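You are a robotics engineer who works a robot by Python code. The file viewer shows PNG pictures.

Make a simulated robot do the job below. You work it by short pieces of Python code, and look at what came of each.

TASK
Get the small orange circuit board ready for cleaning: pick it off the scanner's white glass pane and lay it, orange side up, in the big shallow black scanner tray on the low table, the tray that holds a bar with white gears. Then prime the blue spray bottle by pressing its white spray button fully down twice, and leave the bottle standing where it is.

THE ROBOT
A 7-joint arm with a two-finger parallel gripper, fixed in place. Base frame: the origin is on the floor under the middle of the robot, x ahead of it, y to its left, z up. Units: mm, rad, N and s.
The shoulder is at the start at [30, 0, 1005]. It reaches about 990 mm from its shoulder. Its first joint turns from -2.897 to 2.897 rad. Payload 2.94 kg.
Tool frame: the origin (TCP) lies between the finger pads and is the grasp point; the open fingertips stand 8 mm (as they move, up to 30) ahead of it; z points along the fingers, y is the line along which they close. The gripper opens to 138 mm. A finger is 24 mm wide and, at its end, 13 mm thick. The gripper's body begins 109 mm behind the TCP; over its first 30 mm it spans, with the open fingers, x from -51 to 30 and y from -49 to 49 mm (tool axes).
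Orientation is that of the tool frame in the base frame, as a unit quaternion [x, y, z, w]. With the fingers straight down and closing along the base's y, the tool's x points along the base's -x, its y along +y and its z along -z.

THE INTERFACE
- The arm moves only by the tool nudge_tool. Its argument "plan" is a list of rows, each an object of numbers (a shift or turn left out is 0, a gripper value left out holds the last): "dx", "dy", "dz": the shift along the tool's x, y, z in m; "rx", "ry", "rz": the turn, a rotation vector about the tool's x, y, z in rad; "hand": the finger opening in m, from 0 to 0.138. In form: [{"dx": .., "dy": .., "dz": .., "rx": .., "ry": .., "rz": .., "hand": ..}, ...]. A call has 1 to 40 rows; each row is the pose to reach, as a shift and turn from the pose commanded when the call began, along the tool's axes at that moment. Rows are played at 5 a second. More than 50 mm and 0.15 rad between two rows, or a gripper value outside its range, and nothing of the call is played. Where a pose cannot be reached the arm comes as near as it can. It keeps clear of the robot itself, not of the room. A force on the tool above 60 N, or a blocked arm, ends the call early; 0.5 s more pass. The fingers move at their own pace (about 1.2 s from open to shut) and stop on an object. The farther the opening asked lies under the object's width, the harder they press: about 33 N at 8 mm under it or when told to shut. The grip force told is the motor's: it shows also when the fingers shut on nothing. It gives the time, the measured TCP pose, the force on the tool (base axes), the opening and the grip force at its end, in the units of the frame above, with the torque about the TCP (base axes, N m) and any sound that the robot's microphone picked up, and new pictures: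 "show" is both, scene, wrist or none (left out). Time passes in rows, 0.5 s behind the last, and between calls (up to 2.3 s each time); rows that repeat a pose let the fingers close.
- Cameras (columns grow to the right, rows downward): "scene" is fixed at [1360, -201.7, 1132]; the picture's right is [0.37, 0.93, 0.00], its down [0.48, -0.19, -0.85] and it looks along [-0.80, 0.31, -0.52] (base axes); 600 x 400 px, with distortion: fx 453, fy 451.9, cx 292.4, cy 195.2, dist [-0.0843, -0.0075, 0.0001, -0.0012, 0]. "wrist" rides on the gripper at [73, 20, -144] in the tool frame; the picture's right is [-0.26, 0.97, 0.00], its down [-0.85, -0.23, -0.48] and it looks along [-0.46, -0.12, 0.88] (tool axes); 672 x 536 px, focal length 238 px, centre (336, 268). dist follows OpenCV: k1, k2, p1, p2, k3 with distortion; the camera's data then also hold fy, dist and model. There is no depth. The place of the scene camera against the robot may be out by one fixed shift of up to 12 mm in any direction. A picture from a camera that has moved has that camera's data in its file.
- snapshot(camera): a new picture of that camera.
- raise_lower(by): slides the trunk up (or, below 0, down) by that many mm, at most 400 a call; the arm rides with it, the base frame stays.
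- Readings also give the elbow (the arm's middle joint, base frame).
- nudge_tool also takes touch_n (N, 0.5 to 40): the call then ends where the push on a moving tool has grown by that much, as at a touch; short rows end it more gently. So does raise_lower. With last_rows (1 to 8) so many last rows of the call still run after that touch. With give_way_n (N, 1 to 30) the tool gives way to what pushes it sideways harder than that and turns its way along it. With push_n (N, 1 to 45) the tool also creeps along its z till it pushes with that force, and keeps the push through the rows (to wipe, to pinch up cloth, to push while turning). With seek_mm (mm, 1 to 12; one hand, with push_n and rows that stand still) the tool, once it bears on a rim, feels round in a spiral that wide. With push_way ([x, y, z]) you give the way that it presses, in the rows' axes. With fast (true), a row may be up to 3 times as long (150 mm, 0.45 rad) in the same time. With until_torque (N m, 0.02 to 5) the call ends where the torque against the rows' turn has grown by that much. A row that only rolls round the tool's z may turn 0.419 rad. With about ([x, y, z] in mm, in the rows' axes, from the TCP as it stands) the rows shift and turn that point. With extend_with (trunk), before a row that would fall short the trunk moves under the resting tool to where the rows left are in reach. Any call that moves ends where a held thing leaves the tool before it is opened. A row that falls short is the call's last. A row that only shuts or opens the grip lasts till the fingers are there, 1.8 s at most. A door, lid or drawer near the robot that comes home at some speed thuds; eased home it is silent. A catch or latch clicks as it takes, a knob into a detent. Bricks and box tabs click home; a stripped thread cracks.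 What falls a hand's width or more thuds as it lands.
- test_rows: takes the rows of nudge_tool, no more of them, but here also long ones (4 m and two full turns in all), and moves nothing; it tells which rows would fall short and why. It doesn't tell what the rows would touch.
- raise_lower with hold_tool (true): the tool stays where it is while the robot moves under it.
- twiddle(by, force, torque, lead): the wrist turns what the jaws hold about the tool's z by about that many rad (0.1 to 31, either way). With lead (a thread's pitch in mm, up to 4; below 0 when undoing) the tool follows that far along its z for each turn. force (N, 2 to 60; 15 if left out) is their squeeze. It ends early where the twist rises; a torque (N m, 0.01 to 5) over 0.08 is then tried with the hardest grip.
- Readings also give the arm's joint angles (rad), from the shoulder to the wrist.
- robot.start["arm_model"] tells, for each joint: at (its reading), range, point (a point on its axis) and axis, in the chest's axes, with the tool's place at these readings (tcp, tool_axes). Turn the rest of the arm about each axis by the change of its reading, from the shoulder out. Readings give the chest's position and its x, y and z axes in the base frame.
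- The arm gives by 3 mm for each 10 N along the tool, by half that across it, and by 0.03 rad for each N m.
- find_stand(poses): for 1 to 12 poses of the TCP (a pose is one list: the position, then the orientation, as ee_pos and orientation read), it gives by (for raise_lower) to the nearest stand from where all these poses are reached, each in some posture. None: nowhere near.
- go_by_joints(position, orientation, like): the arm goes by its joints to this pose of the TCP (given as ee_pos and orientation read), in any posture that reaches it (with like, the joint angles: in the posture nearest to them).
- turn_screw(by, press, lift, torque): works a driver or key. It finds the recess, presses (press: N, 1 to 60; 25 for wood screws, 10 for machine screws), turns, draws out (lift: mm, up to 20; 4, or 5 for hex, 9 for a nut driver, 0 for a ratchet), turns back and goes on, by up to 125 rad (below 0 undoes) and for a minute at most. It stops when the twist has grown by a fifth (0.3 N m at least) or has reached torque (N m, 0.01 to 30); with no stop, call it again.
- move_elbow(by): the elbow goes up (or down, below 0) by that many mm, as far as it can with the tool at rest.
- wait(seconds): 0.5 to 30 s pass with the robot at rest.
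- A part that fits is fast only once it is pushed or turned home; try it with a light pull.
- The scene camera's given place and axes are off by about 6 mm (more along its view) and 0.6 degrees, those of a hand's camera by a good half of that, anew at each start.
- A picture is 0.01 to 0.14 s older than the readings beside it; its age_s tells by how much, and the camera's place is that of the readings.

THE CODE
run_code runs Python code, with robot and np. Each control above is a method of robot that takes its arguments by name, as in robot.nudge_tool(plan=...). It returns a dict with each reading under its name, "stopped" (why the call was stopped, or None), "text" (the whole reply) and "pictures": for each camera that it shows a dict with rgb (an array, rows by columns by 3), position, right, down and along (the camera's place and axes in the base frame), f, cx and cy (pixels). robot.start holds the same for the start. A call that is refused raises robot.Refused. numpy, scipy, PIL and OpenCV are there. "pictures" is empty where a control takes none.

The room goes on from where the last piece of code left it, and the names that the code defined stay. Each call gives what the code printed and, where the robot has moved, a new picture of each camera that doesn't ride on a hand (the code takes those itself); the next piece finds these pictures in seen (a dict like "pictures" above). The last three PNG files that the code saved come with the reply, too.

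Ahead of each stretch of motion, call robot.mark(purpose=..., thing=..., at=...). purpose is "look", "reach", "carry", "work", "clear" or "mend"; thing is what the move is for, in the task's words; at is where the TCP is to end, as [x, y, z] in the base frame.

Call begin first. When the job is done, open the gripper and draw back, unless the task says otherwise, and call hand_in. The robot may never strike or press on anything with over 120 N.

Request:
begin()

```text
The code runs in /workdir/runs/start0.
t: 0.0
ee_pos: [377.2, 368.7, 886.2]
orientation: [0.001, 1.0, 0.0, 0.0]
wrist_force: [0.2, -0.5, 0.5]
wrist_torque: [0.02, 0.0, -0.02]
grip_width: 138.2
grasp_force: 0.1
joint angles: [-0.747, 0.464, 0.091, 1.66, -0.047, 1.021, 0.853]
elbow: [166.3, 131.1, 1311.9]
trunk travel left (down, up): [-226.0, 228.0]
chest position: [-0.1, 1.1, 1005.0]
chest axes: [[1.0, -0.0004, 0.0], [0.0004, 1.0, 0.0], [0.0, 0.0, 1.0]]
at 0 s; pictures: scene
```

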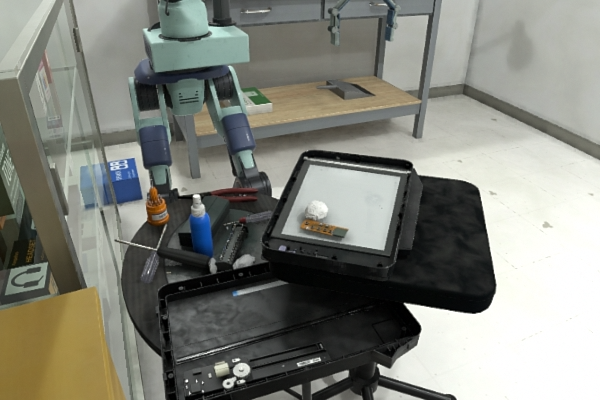

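```python
from PIL import Image
import cv2, json
print({k:v for k,v in robot.start.items() if k!='pictures'})
s=robot.snapshot(camera='scene'); w=robot.snapshot(camera='wrist')
print(s.keys())
S0=s['pictures']['scene']; W0=w['pictures']['wrist']
print({k:v for k,v in S0.items() if k!='rgb'});print({k:v for k,v in W0.items() if k!='rgb'})
Image.fromarray(S0['rgb']).resize((1800,1200),Image.LANCZOS).save('s0.png')
Image.fromarray(W0['rgb']).resize((1344,1072),Image.LANCZOS).save('w0.png')
```

```text
{'stopped': None, 'text': 't: 0.0\nee_pos: [377.2, 368.7, 886.2]\norientation: [0.001, 1.0, 0.0, 0.0]\nwrist_force: [0.2, -0.5, 0.5]\nwrist_torque: [0.02, 0.0, -0.02]\ngrip_width: 138.2\ngrasp_force: 0.1\njoint angles: [-0.747, 0.464, 0.091, 1.66, -0.047, 1.021, 0.853]\nelbow: [166.3, 131.1, 1311.9]\ntrunk travel left (down, up): [-226.0, 228.0]\nchest position: [-0.1, 1.1, 1005.0]\nchest axes: [[1.0, -0.0004, 0.0], [0.0004, 1.0, 0.0], [0.0, 0.0, 1.0]]', 't': 0.0, 'ee_pos': [377.2, 368.7, 886.2], 'orientation': [0.001, 1.0, 0.0, 0.0], 'wrist_force': [0.2, -0.5, 0.5], 'wrist_torque': [0.02, 0.0, -0.02], 'grip_width': 138.2, 'grasp_force': 0.1, 'joint angles': [-0.747, 0.464, 0.091, 1.66, -0.047, 1.021, 0.853], 'elbow': [166.3, 131.1, 1311.9], 'trunk travel left (down, up)': [-226.0, 228.0], 'chest position': [-0.1, 1.1, 1005.0], 'chest axes': [[1.0, -0.0004, 0.0], [0.0004, 1.0, 0.0], [0.0, 0.0, 1.0]], 'arm_model': {'at': [-0.74752, 0.46426, 0.09058, 1.65911, -0.04765, 1.02032, 0.85399], 'range': [[-2.86234, 2.86234], [-1.46608, 2.05949], [-2.56563, 2.56563], [0.03491, 2.56563], [-2.86234, 2.86234], [-2.00713, 2.00713], [-3.00197, 3.00197]], 'point': [[30.0, 0.0, -140.0], [30.0, 0.0, 0.0], [65.5, 32.9, 96.6], [168.4, 132.6, 306.6], [244.2, 216.9, 277.2], [377.5, 369.8, 152.7],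 [377.5, 369.8, 82.7]], 'axis': [[0.0, 0.0, -1.0], [-0.6799, 0.7333, 0.0], [0.3284, 0.3044, 0.8942], [-0.7364, 0.6753, 0.0405], [0.5603, 0.6423, -0.523], [-0.7536, 0.6573, -0.0001], [0.0002, 0.0001, -1.0]], 'slides': [False, False, False, False, False, False, False], 'tcp': [377.6, 369.8, -119.3], 'tool_axes': [[-1.0, 0.0005, -0.0002], [0.0005, 1.0, 0.0001], [0.0002, 0.0001, -1.0]]}}
dict_keys(['stopped', 'text', 'taken', 'pictures'])
{'position': array([1360. , -201.7, 1132. ]), 'right': array([0.3671, 0.9302, 0.    ]), 'down': array([ 0.4826, -0.1905, -0.8549]), 'along': array([-0.7952,  0.3139, -0.5189]), 'f': 453.0, 'cx': 292.4, 'cy': 195.2, 'fy': 451.9, 'dist': array([-0.0843, -0.0075,  0.0001, -0.0012,  0.    ]), 'model': 'radial', 'age_s': 0.086}
{'position': array([ 305.3,  389.6, 1030.2]), 'right': array([2.650e-01, 9.642e-01, 7.000e-04]), 'down': array([ 0.8475, -0.2333,  0.4768]), 'along': array([ 0.4599, -0.1258, -0.879 ]), 'f': 237.7, 'cx': 336.0, 'cy': 268.0, 'age_s': 0.115}
at 0 s; pictures: s0.png, w0.png
```

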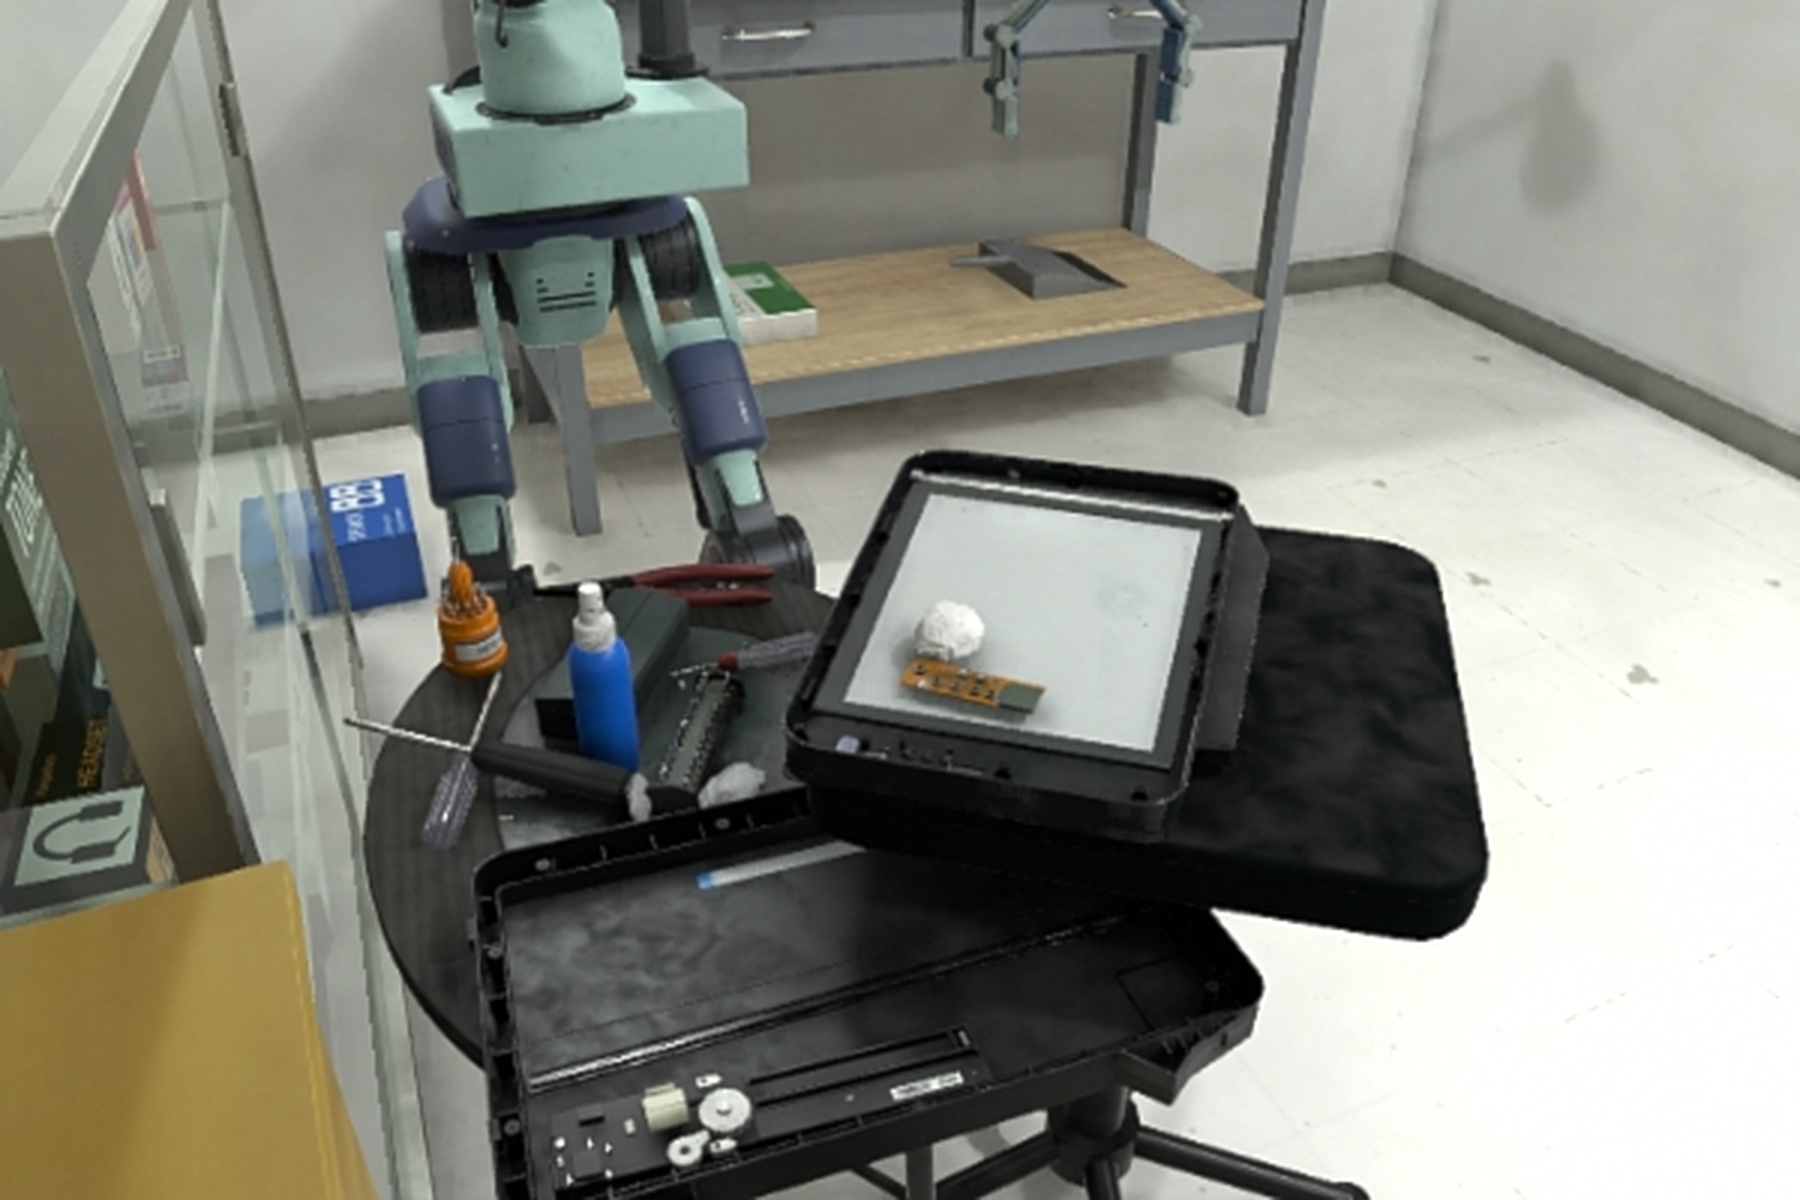

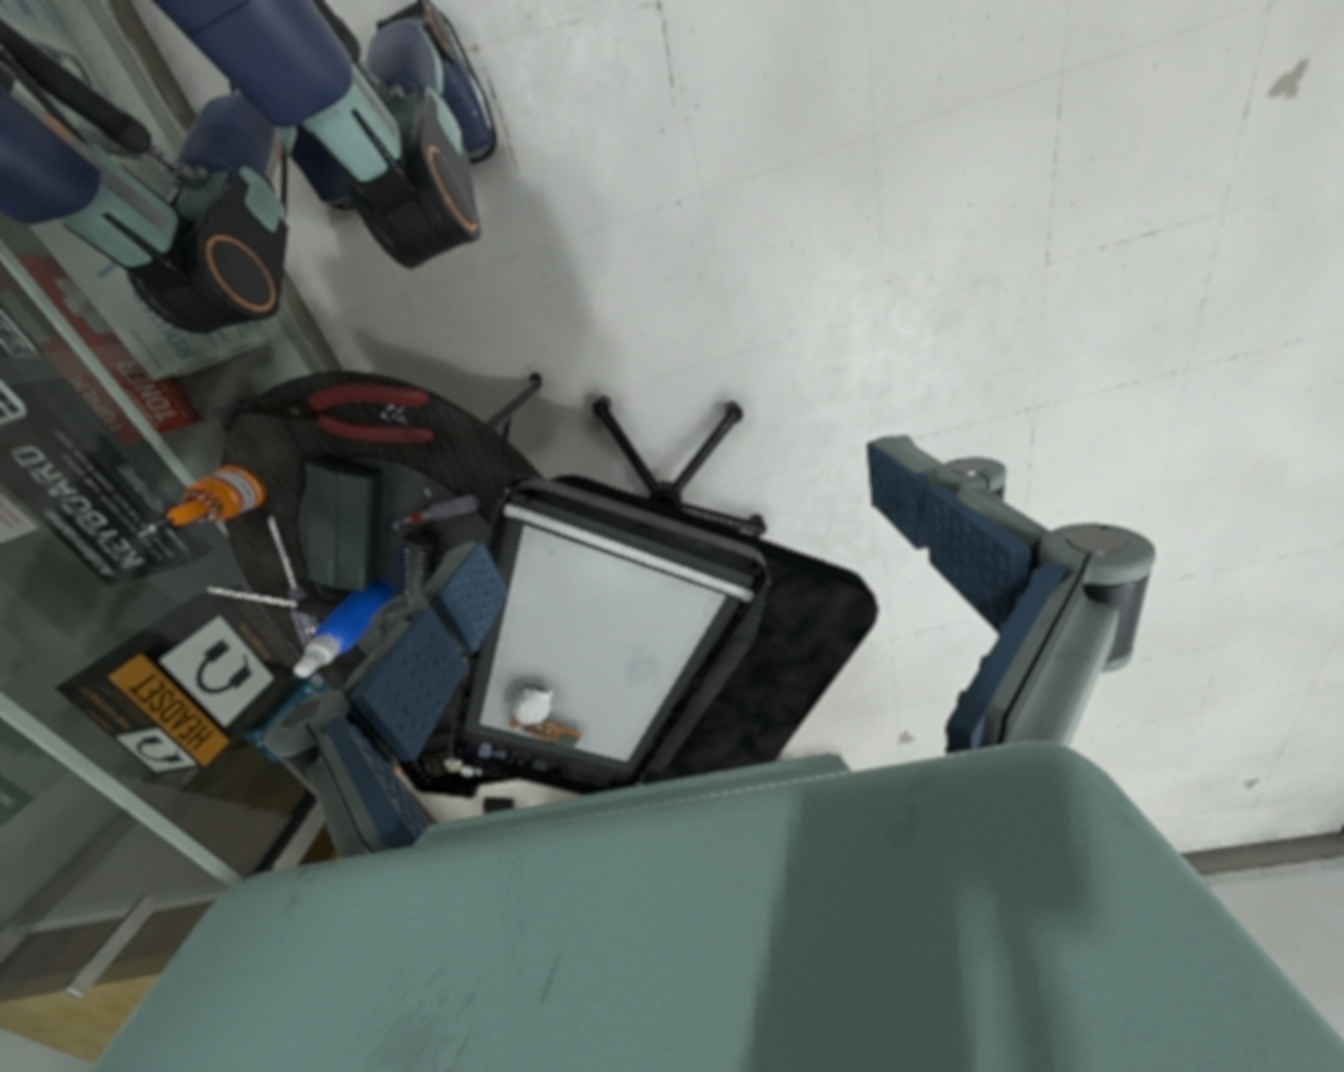

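```python
from scipy.spatial.transform import Rotation as Rot
from PIL import ImageDraw
def K(c): return np.array([[c['f'],0,c['cx']],[0,c.get('fy',c['f']),c['cy']],[0,0,1.]])
def Rc(c): return np.array([c['right'],c['down'],c['along']])
def ray(c,u,v):
    d=c.get('dist',None)
    p=cv2.undistortPoints(np.array([[[u,v]]],float),K(c),None if d is None else np.array(d,float))[0,0]
    r=Rc(c).T@np.array([p[0],p[1],1]); return np.array(c['position'],float), r/np.linalg.norm(r)
def proj(c,P):
    P=np.atleast_2d(np.array(P,float)); q=(P-c['position'])@Rc(c).T
    d=c.get('dist',None)
    return cv2.projectPoints(q,np.zeros(3),np.zeros(3),K(c),np.zeros(5) if d is None else np.array(d,float))[0][:,0]
def tri(*obs):
    A=np.zeros((3,3));b=np.zeros(3);rs=[]
    for c,u,v in obs:
        o,r=ray(c,u,v);M=np.eye(3)-np.outer(r,r);A+=M;b+=M@o;rs.append((o,M))
    P=np.linalg.solve(A,b);return P.round(1),[round(float(np.linalg.norm(M@(P-o))),1) for o,M in rs]
def onz(c,u,v,z):
    o,r=ray(c,u,v);return (o+r*(z-o[2])/r[2]).round(1)
def crop(c,box,name,sc=8,gam=1.0,pts=None,step=10):
    x0,y0,x1,y1=box
    a=c['rgb'][y0:y1,x0:x1].astype(float)/255
    im=Image.fromarray((a**gam*255).astype(np.uint8)).resize(((x1-x0)*sc,(y1-y0)*sc),Image.BICUBIC)
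    d=ImageDraw.Draw(im)
    for x in range((x0//step+1)*step,x1,step):
        X=(x-x0+.5)*sc; d.line([X,0,X,8],fill=(255,0,0)); d.text((X-8,10),str(x),fill=(255,0,0))
    for y in range((y0//step+1)*step,y1,step):
        Y=(y-y0+.5)*sc; d.line([0,Y,8,Y],fill=(255,0,0)); d.text((10,Y-5),str(y),fill=(255,0,0))
    if pts is not None:
        for u,v in pts:
            X=(u-x0+.5)*sc;Y=(v-y0+.5)*sc; d.ellipse([X-3,Y-3,X+3,Y+3],outline=(255,0,255))
    im.save(name)
crop(S0,(285,190,365,250),'a.png',14)
crop(W0,(235,330,315,390),'b.png',14)
crop(S0,(140,170,280,290),'c.png',9,0.7)
```

```text
at 0 s; pictures: a.png, b.png, c.png
```

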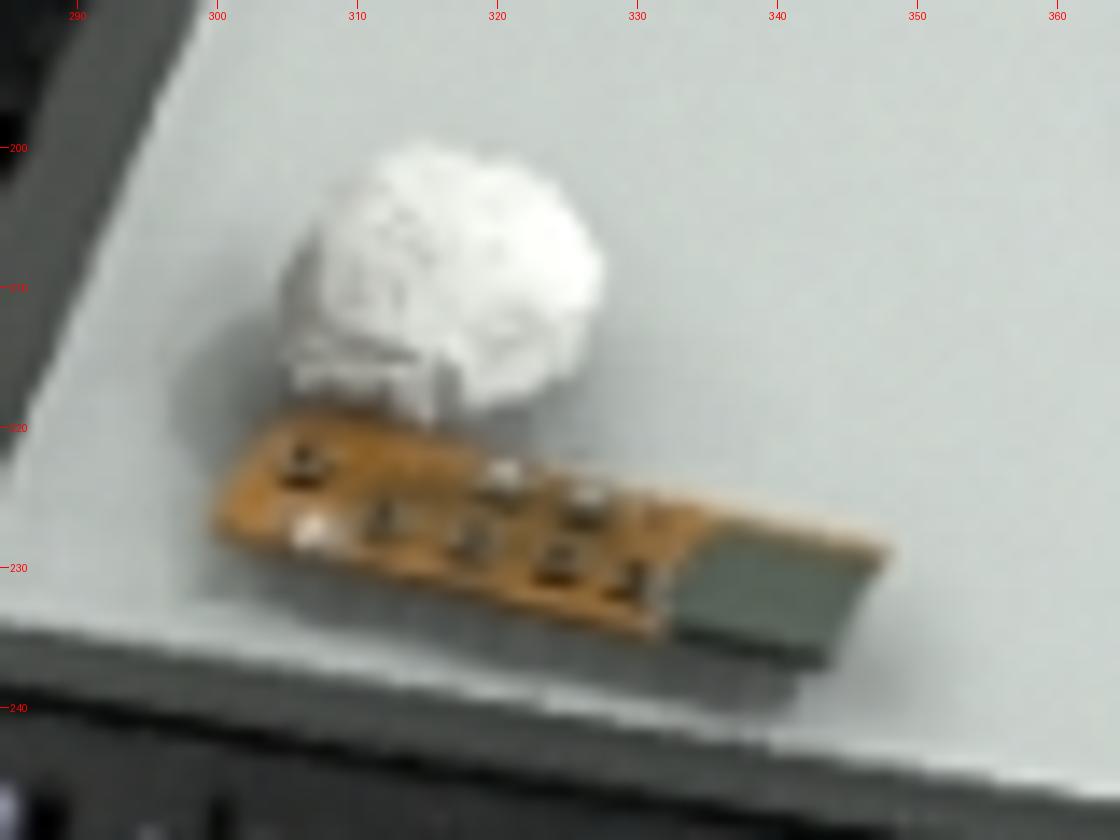

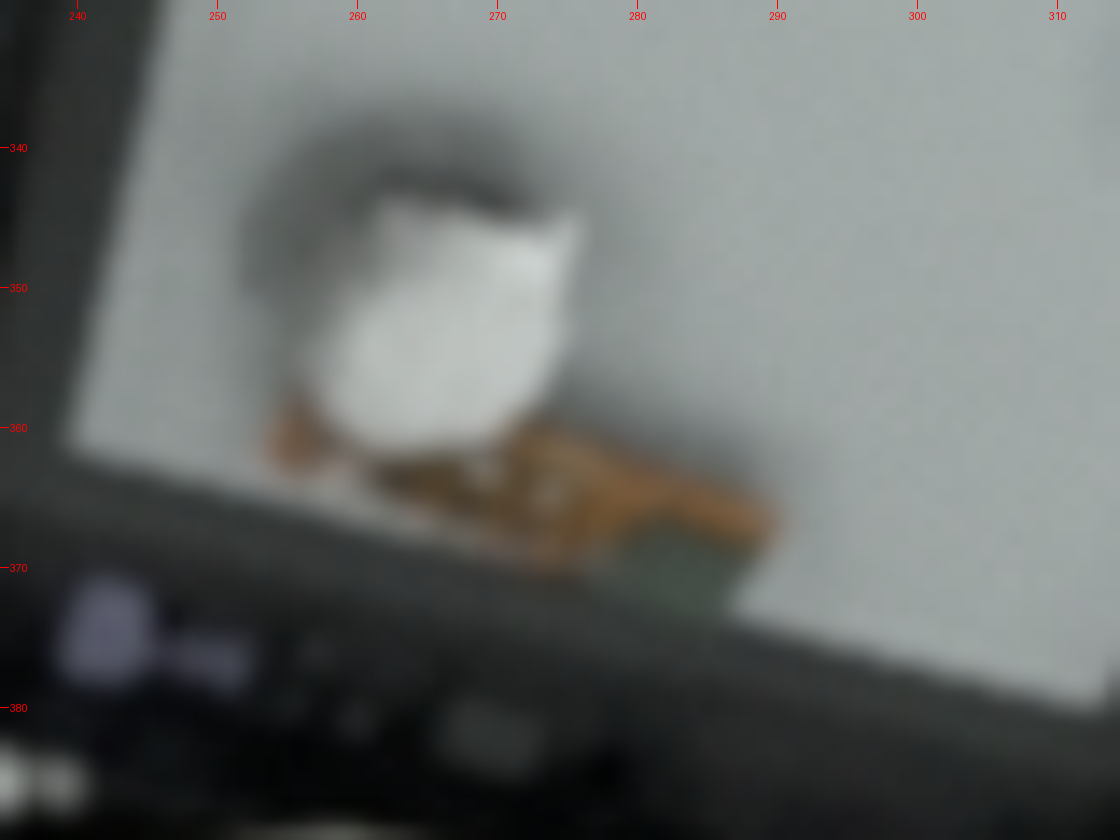

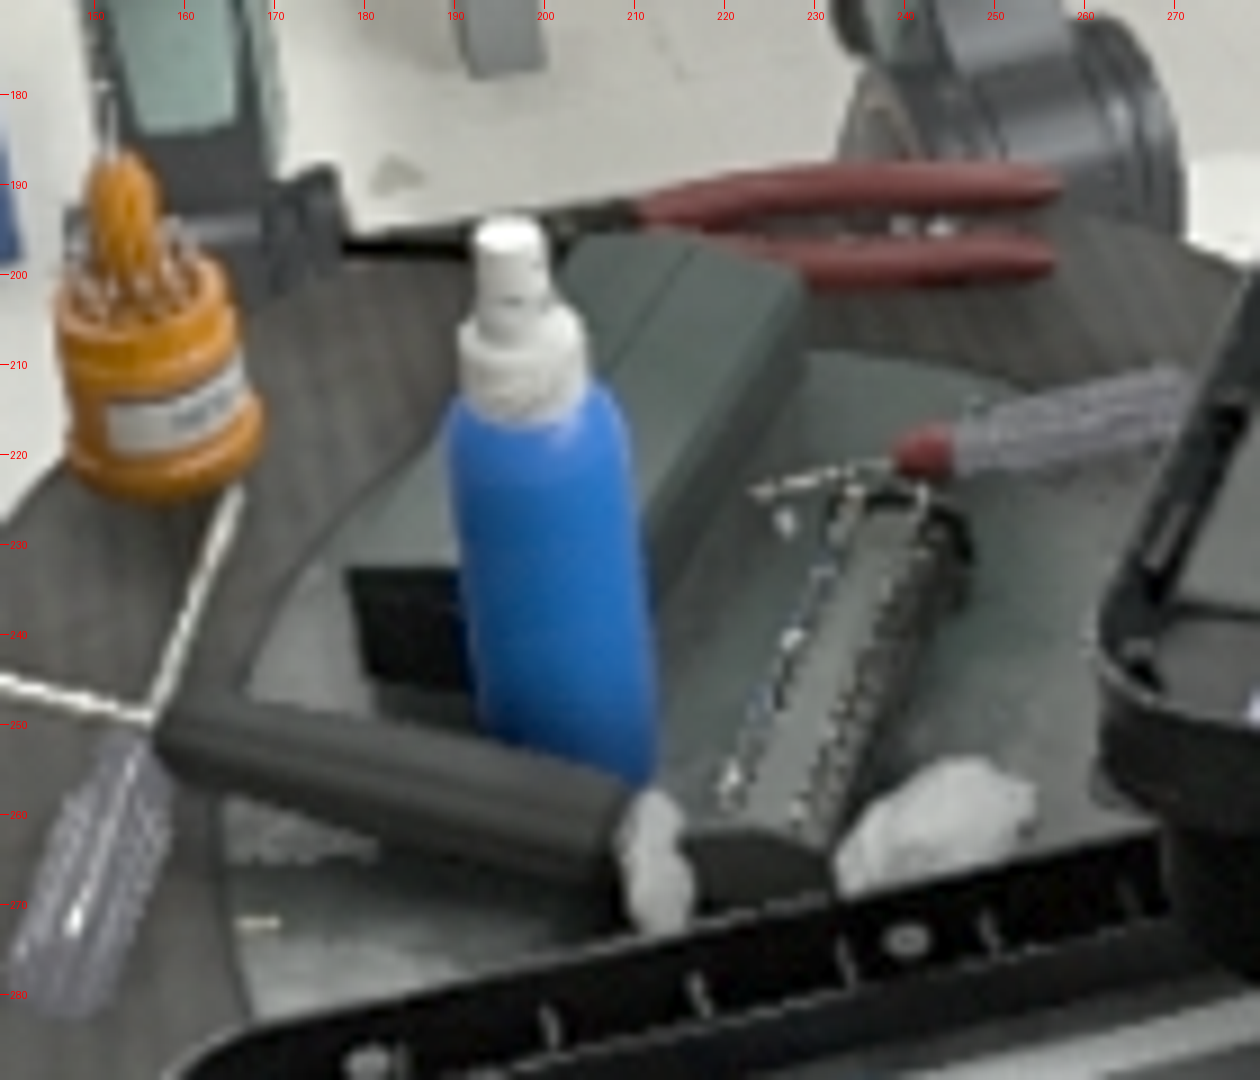

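```python
crop(S0,(255,140,435,290),'a.png',7,0.7)
crop(W0,(220,230,400,405),'b.png',7,0.7)
crop(W0,(60,180,260,360),'c.png',6,0.7)
```

```text
at 0 s; pictures: a.png, b.png, c.png
```

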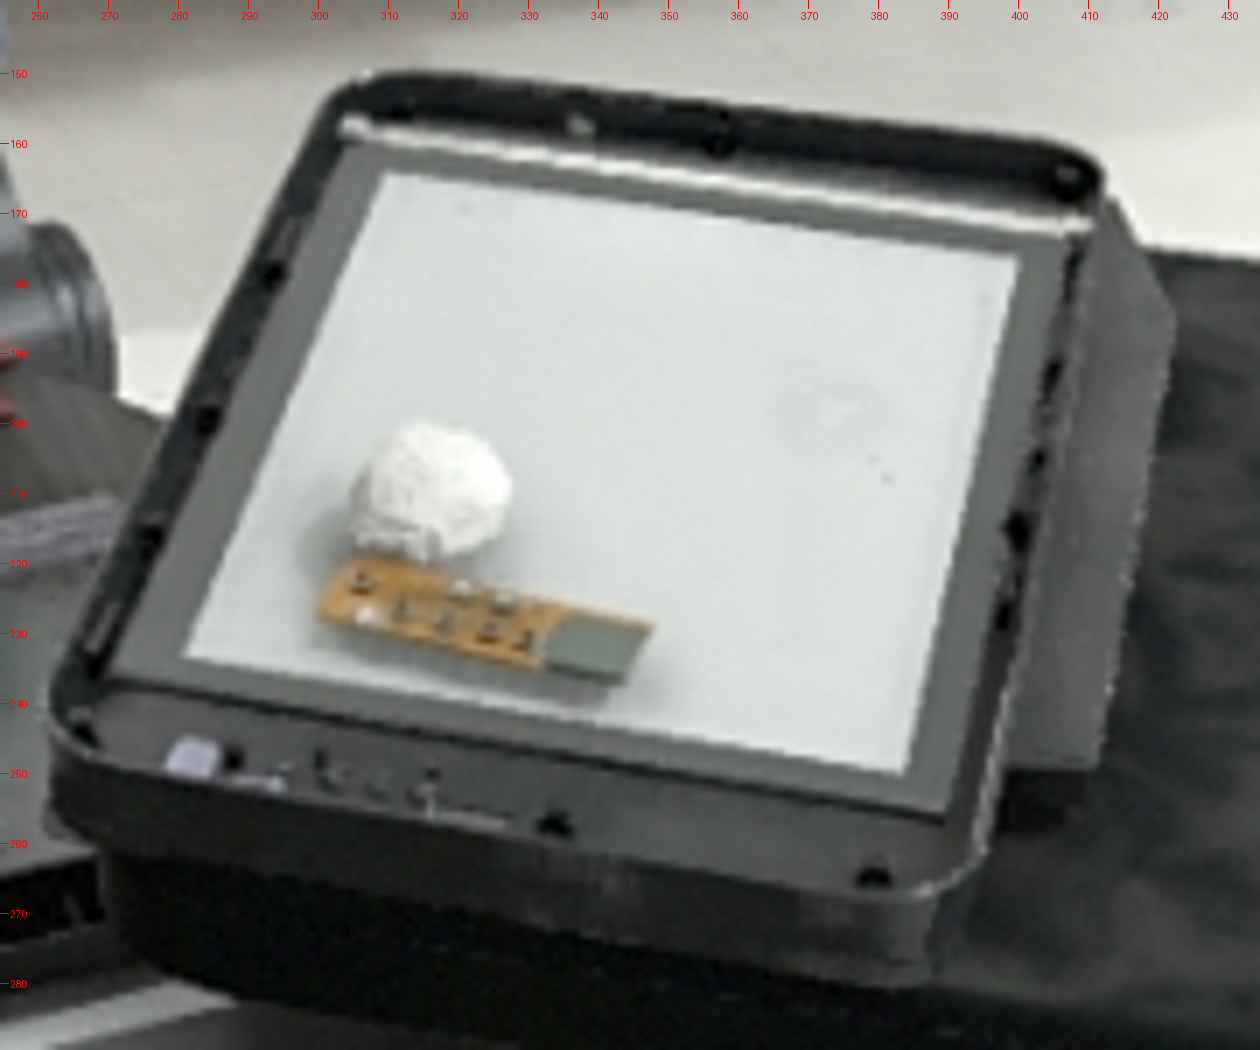

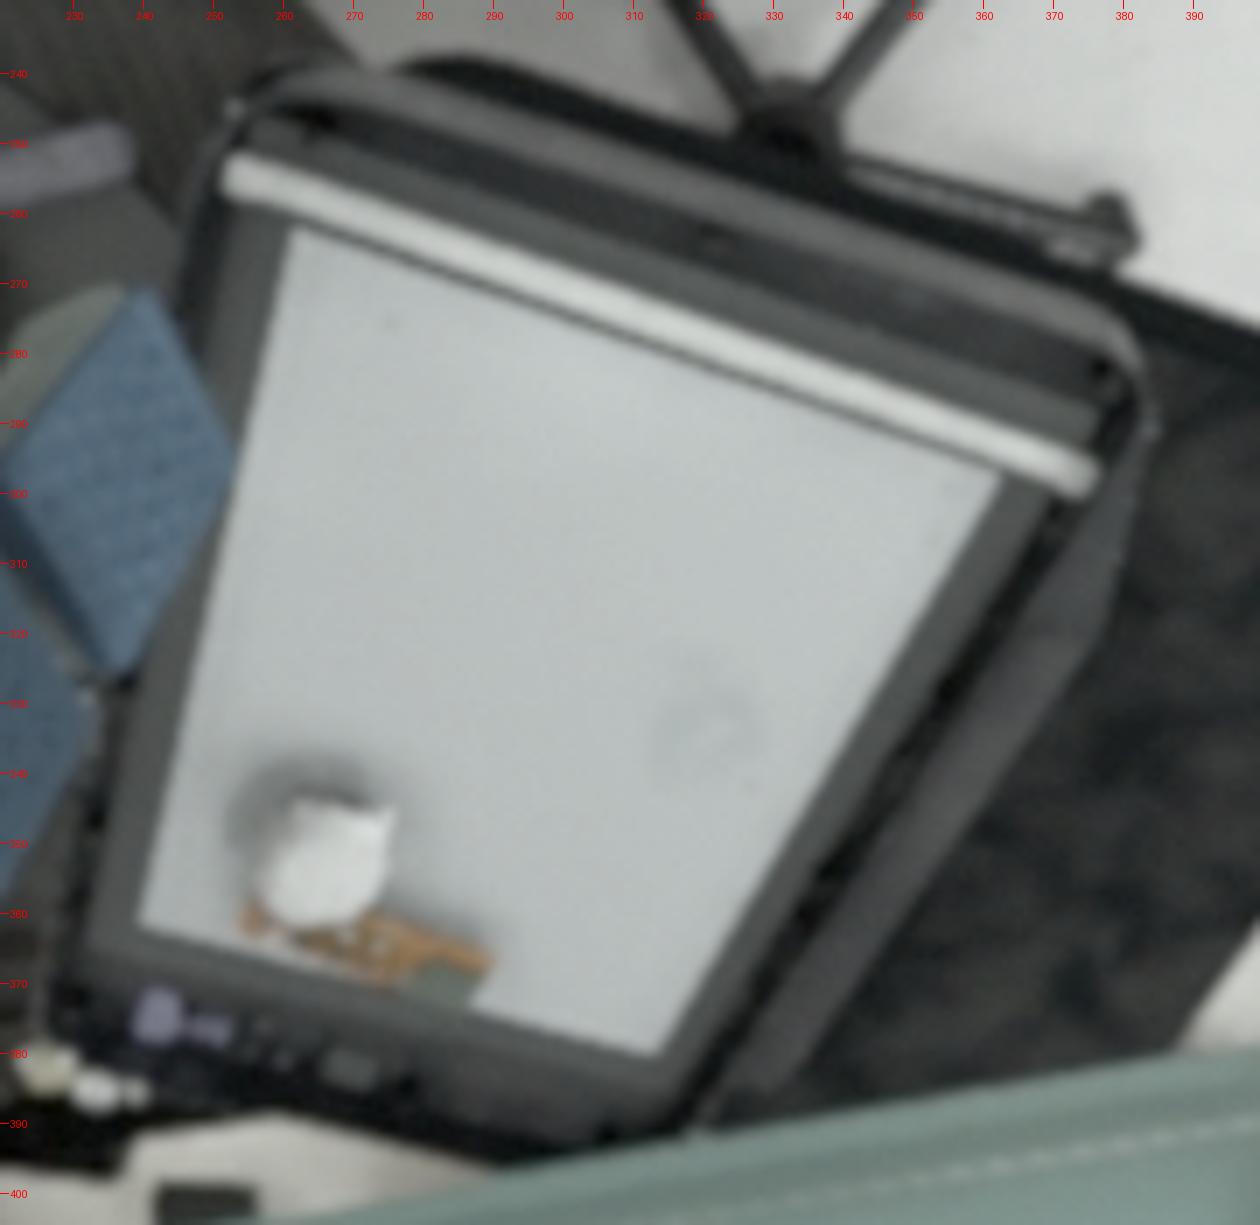

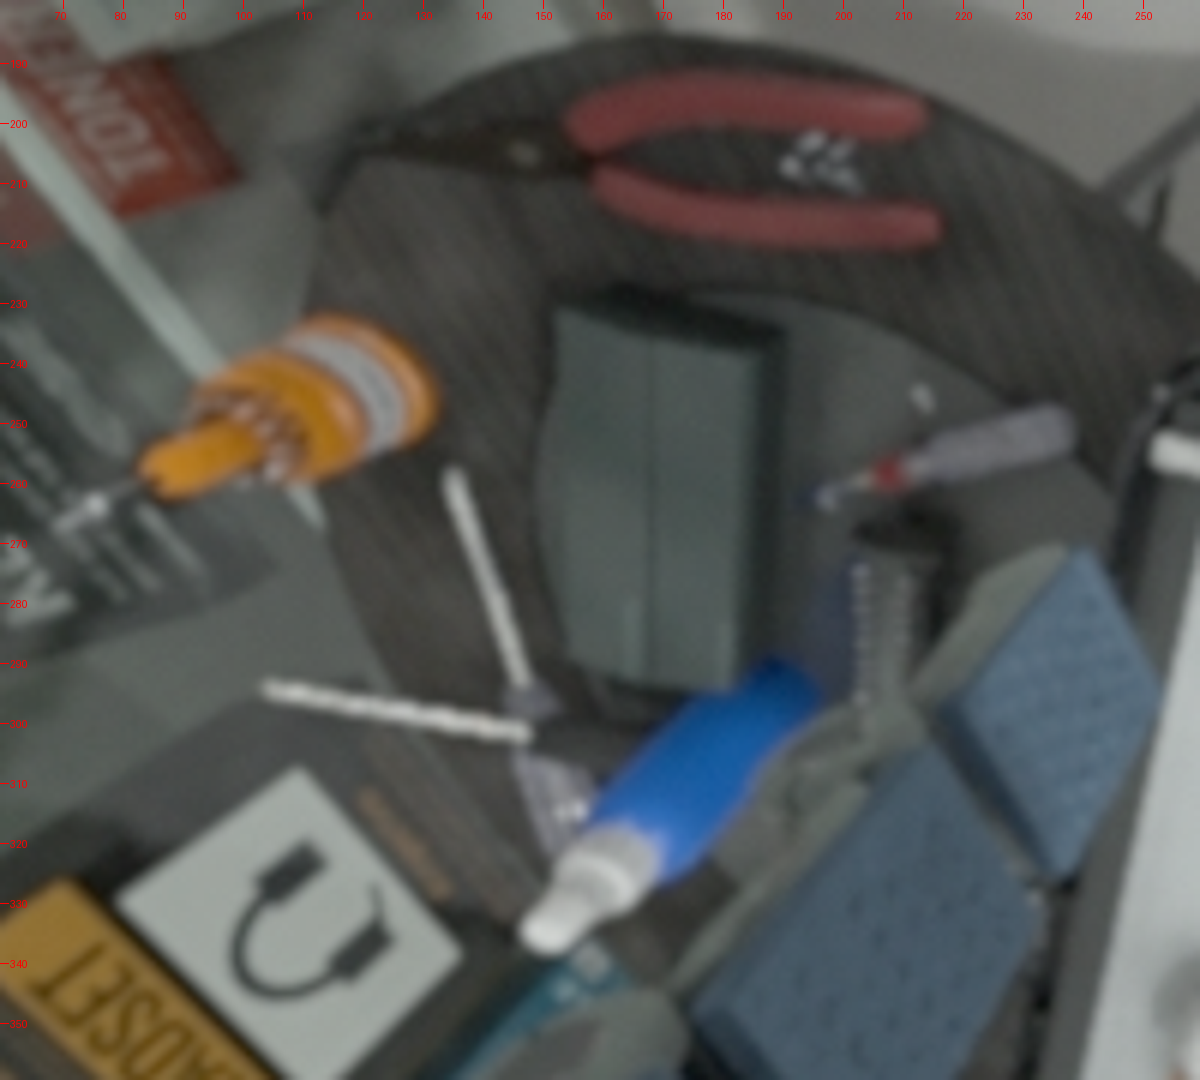

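```python
M={'pane1':((309.3,164),(261,262)),'pane2':((400,176.5),(362.8,297)),'pane3':((383.5,250.3),(313.3,380.5)),'pane4':((280.7,233.2),(239,361.7)),
'b_far':((348.3,228.7),(290.5,366)),'b_near':((343.7,236),(286,374)),'b_left':((300,227),(253.7,362.5)),'wad':((316,209.5),(265.5,352.5)),
'button':((196,196),(150,334.5)),'red':((242,220),(207.5,258)),'plier1':((257,190),(214,198.5)),'plier2':((256.5,198.5),(216.5,217)),'sd_tip':((166,224),(135,257.5)),'iron':((115,240),(103,294)),
'gear':((241.5,370),(233,385.3)),'motor':((221.5,368),(226,382)),'purple':((282,247.5),(242,375))}
for k,(a,b) in M.items(): print(k,tri((S0,*a),(W0,*b)))
crop(S0,(140,250,440,400),'a.png',5,0.5)
```

```text
pane1 (array([465.5, 196.6, 626.7]), [1.1, 1.1])
pane2 (array([597.9, 367.6, 625.8]), [0.5, 0.5])
pane3 (array([822.7, 186.6, 625.8]), [0.2, 0.2])
pane4 (array([706. ,  32.6, 626.3]), [0.1, 0.1])
b_far (array([747.5, 153.4, 632.6]), [0.7, 0.7])
b_near (array([768.7, 133.3, 635.3]), [0.0, 0.0])
b_left (array([710.6,  71. , 633.5]), [0.8, 0.8])
wad (array([678.1, 118.5, 642.3]), [0.7, 0.7])
button (array([554.5, -94.3, 650.3]), [1.7, 1.7])
red (array([468.2,  19. , 508.2]), [0.7, 0.7])
plier1 (array([342.7, 100.6, 504.9]), [4.1, 4.1])
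plier2 (array([381.6,  85.9, 503.8]), [3.2, 3.2])
sd_tip (array([ 419.6, -155.4,  507. ]), [3.3, 3.3])
iron (array([ 480.7, -273.2,  533.3]), [2.9, 2.9])
gear (array([ 899. , -113.5,  530.6]), [7.3, 7.3])
motor (array([ 882.8, -138. ,  525.3]), [2.8, 2.8])
purple (array([750.7,  19. , 628.2]), [0.3, 0.3])
at 0 s; pictures: a.png
```

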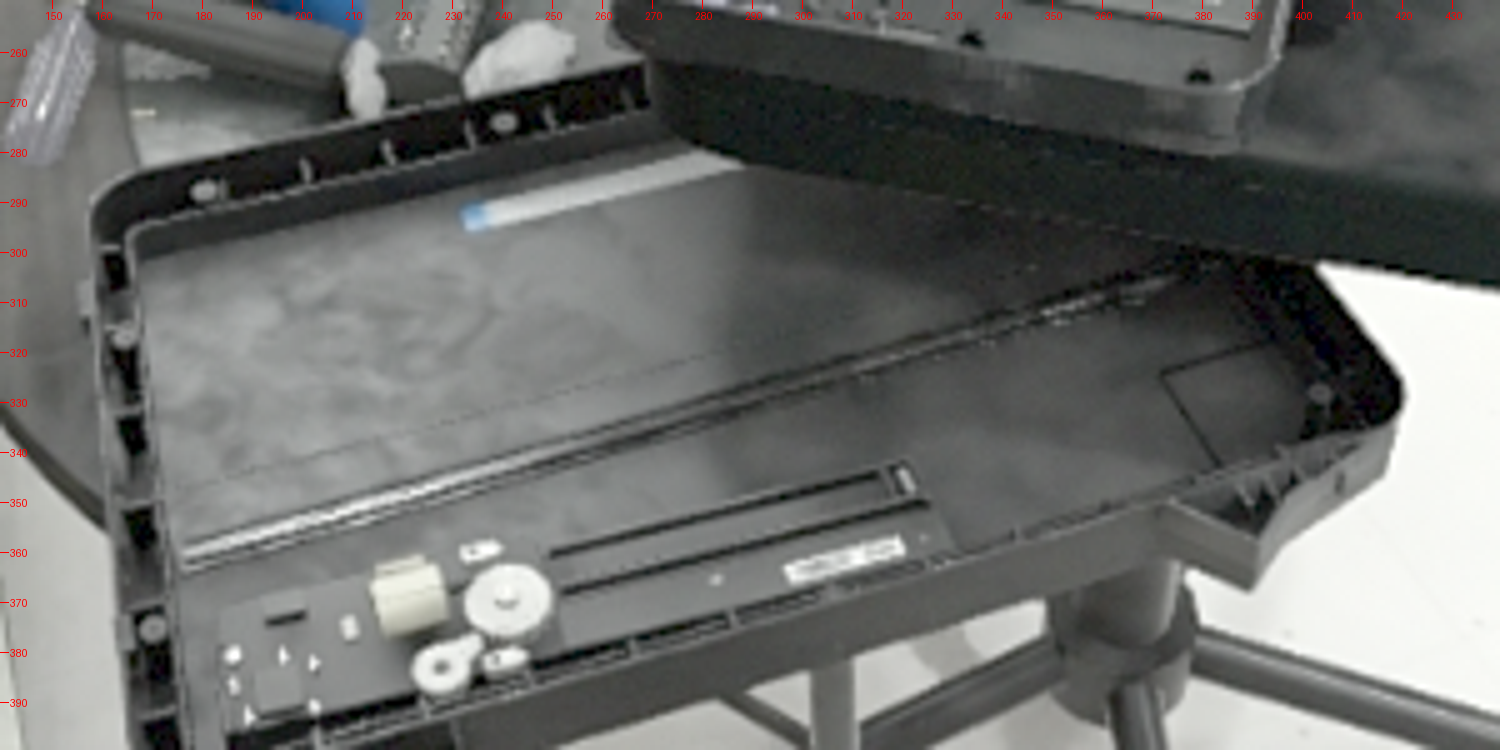

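```python
def top(c,z,xr,yr,name,sc=3,gam=0.7,step=20,pts=None,polys=None):
    # picture: y to the right, x downward
    xs=np.arange(xr[0],xr[1],1/sc); ys=np.arange(yr[0],yr[1],1/sc)
    Y,X=np.meshgrid(ys,xs); P=np.stack([X.ravel(),Y.ravel(),np.full(X.size,float(z))],1)
    q=(P-c['position'])@Rc(c).T; x=q[:,0]/q[:,2]; y=q[:,1]/q[:,2]
    if c.get('dist',None) is not None:
        k1,k2,p1,p2,k3=c['dist']; r2=x*x+y*y; g=1+k1*r2+k2*r2**2+k3*r2**3
        x,y=x*g+2*p1*x*y+p2*(r2+2*x*x),y*g+p1*(r2+2*y*y)+2*p2*x*y
    u=(x*c['f']+c['cx']);v=(y*c.get('fy',c['f'])+c['cy']); u[q[:,2]<=0]=-100
    a=cv2.remap(c['rgb'],u.reshape(X.shape).astype(np.float32),v.reshape(X.shape).astype(np.float32),cv2.INTER_CUBIC)
    im=Image.fromarray(((a/255.)**gam*255).astype(np.uint8)); d=ImageDraw.Draw(im)
    for yy in range(int(yr[0]//step+1)*step,int(yr[1]),step):
        U=(yy-yr[0])*sc; d.line([U,0,U,8],fill=(255,0,0)); d.text((U-8,10),str(yy),fill=(255,0,0))
        for xx in range(int(xr[0]//step+1)*step,int(xr[1]),step):
            V=(xx-xr[0])*sc; d.point([(U,V),(U+1,V),(U,V+1),(U-1,V),(U,V-1)],fill=(255,0,0))
    for xx in range(int(xr[0]//step+1)*step,int(xr[1]),step):
        V=(xx-xr[0])*sc; d.line([0,V,8,V],fill=(255,0,0)); d.text((10,V-5),str(xx),fill=(255,0,0))
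    for p in (pts or []):
        U=(p[1]-yr[0])*sc;V=(p[0]-xr[0])*sc; d.ellipse([U-3,V-3,U+3,V+3],outline=(255,0,255))
    for pl in (polys or []):
        d.polygon([((p[1]-yr[0])*sc,(p[0]-xr[0])*sc) for p in pl],outline=(0,255,0))
    im.save(name)
top(S0,504,(330,1000),(-330,330),'a.png',2,0.5,50)
top(S0,634,(620,840),(0,220),'b.png',5)
top(W0,634,(620,840),(0,220),'c.png',5)
```

```text
at 0 s; pictures: a.png, b.png, c.png
```

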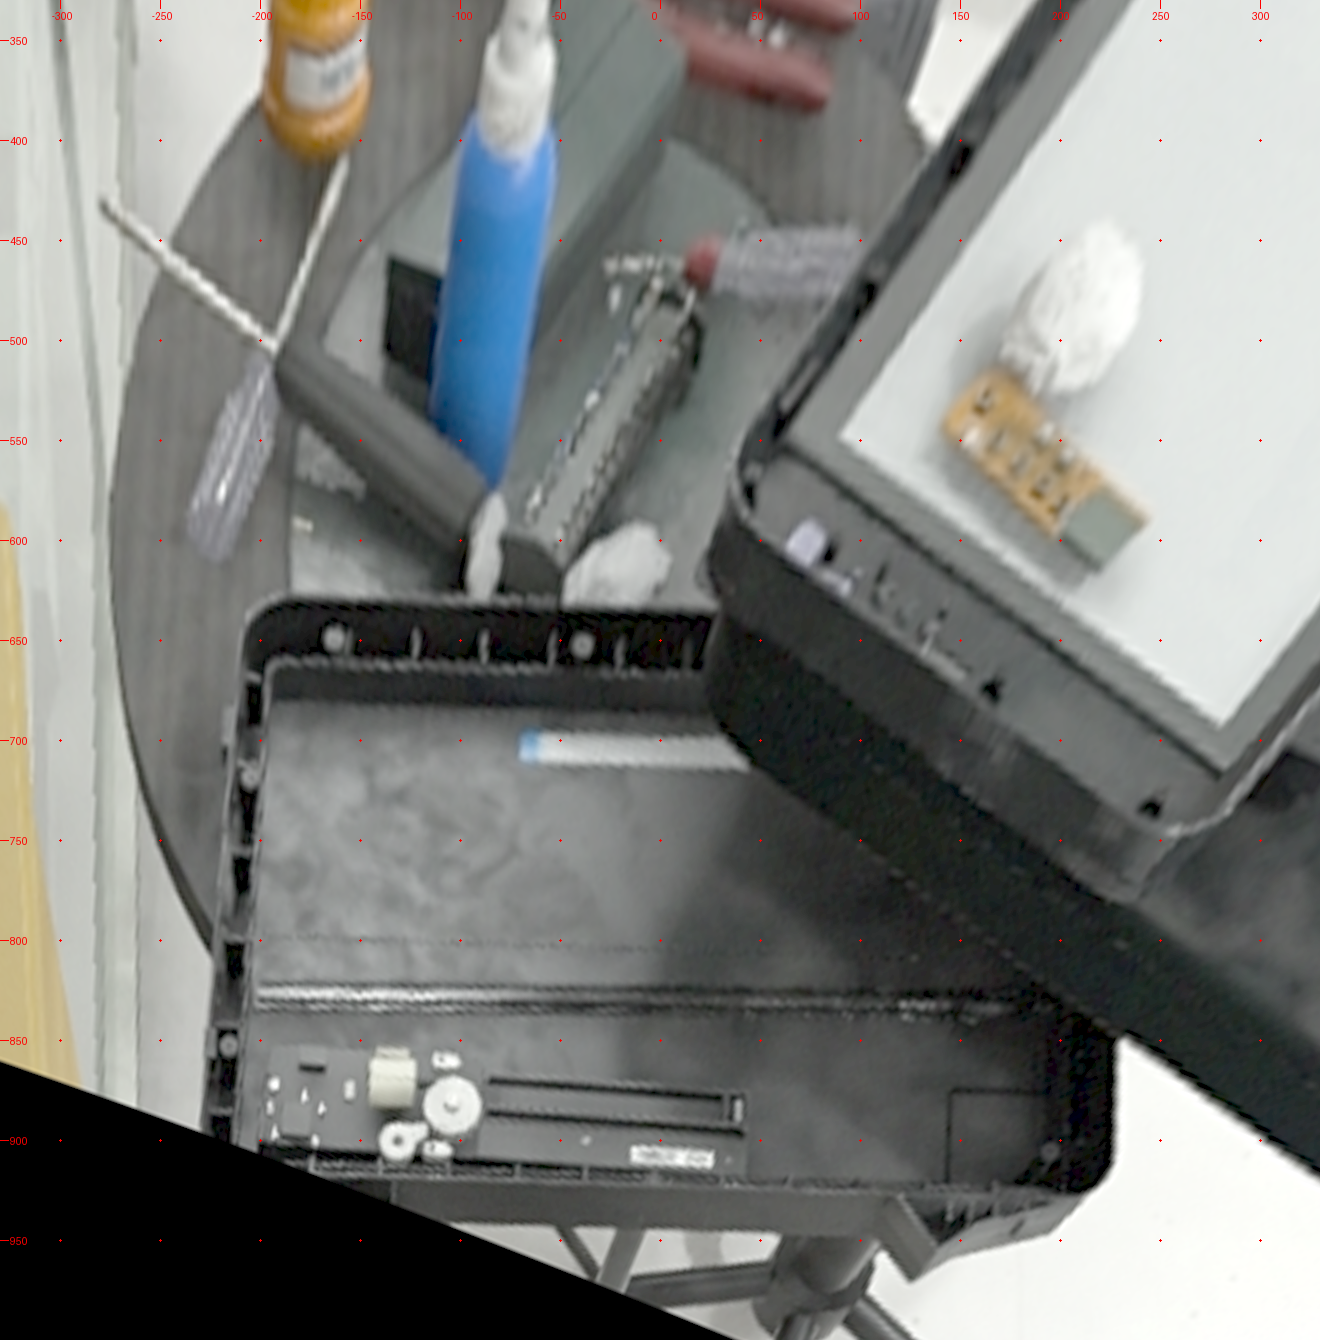

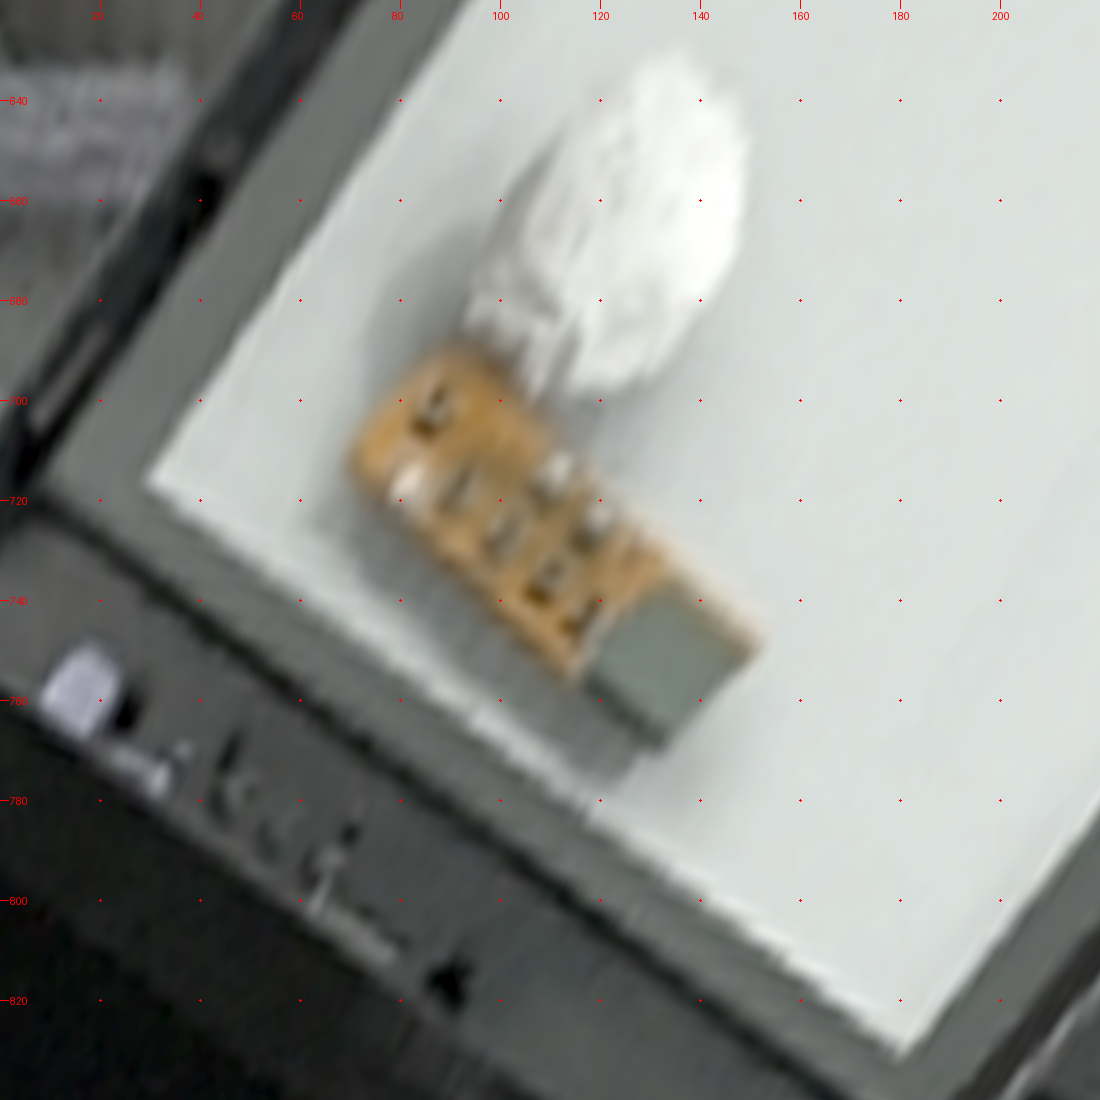

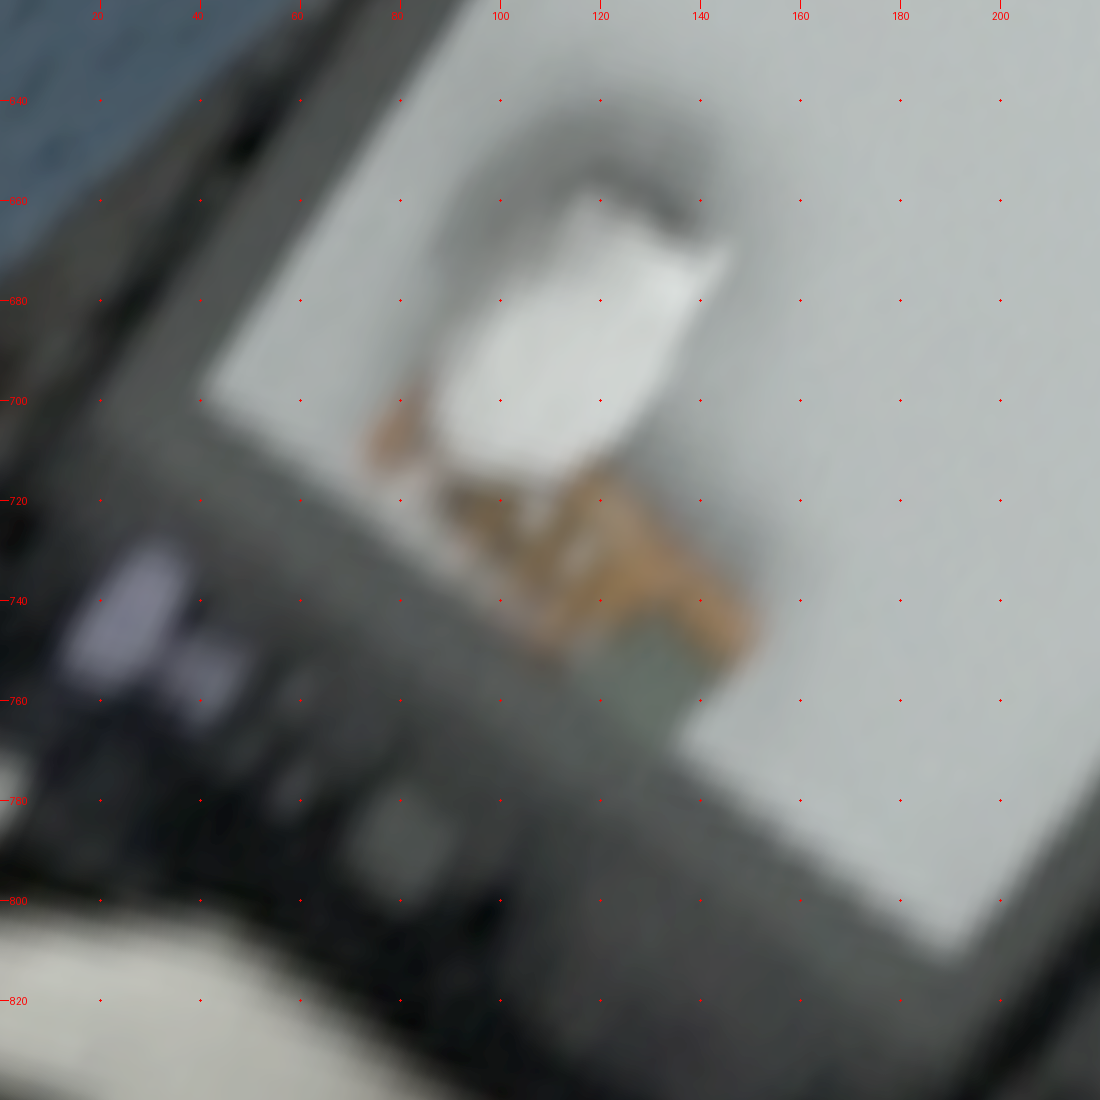

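```python
R0=np.array([[-1,0,0],[0,1,0],[0,0,-1.]])
def ori(yaw,tilt=0):
    # yaw about base z (deg); tilt>0: fingers point toward the tool's -x (away from the robot)
    return Rot.from_euler('z',yaw,degrees=True)*Rot.from_matrix(R0)*Rot.from_euler('y',-tilt,degrees=True)
print(ori(47,10).as_matrix().round(2))
def pose(p,R): return [float(v) for v in p]+[float(v) for v in R.as_quat()]
for t in (0,5,8,10,12,15):
    g=pose([736,117,656],ori(47,t)); pl=pose([760,-118,535],ori(-5,t)); pu=pose([755,-118,700],ori(-5,t)); bt=pose([554,-94,672],ori(-5,0))
    print(t,[robot.find_stand(poses=q).get('by') for q in ([g],[pl],[g,pl,pu,bt])])
print(robot.find_stand(poses=[g,pl,pu,bt]))
```

```text
[[-0.67 -0.73  0.12]
 [-0.72  0.68  0.13]
 [-0.17  0.   -0.98]]
0 [None, None, None]
5 [None, None, None]
8 [None, None, None]
10 [None, None, None]
12 [0.0, None, None]
15 [0.0, -200.0, None]
{'stopped': None, 'text': 'by: None', 'by': None, 'pictures': {}}
at 0 s; pictures: scene
```

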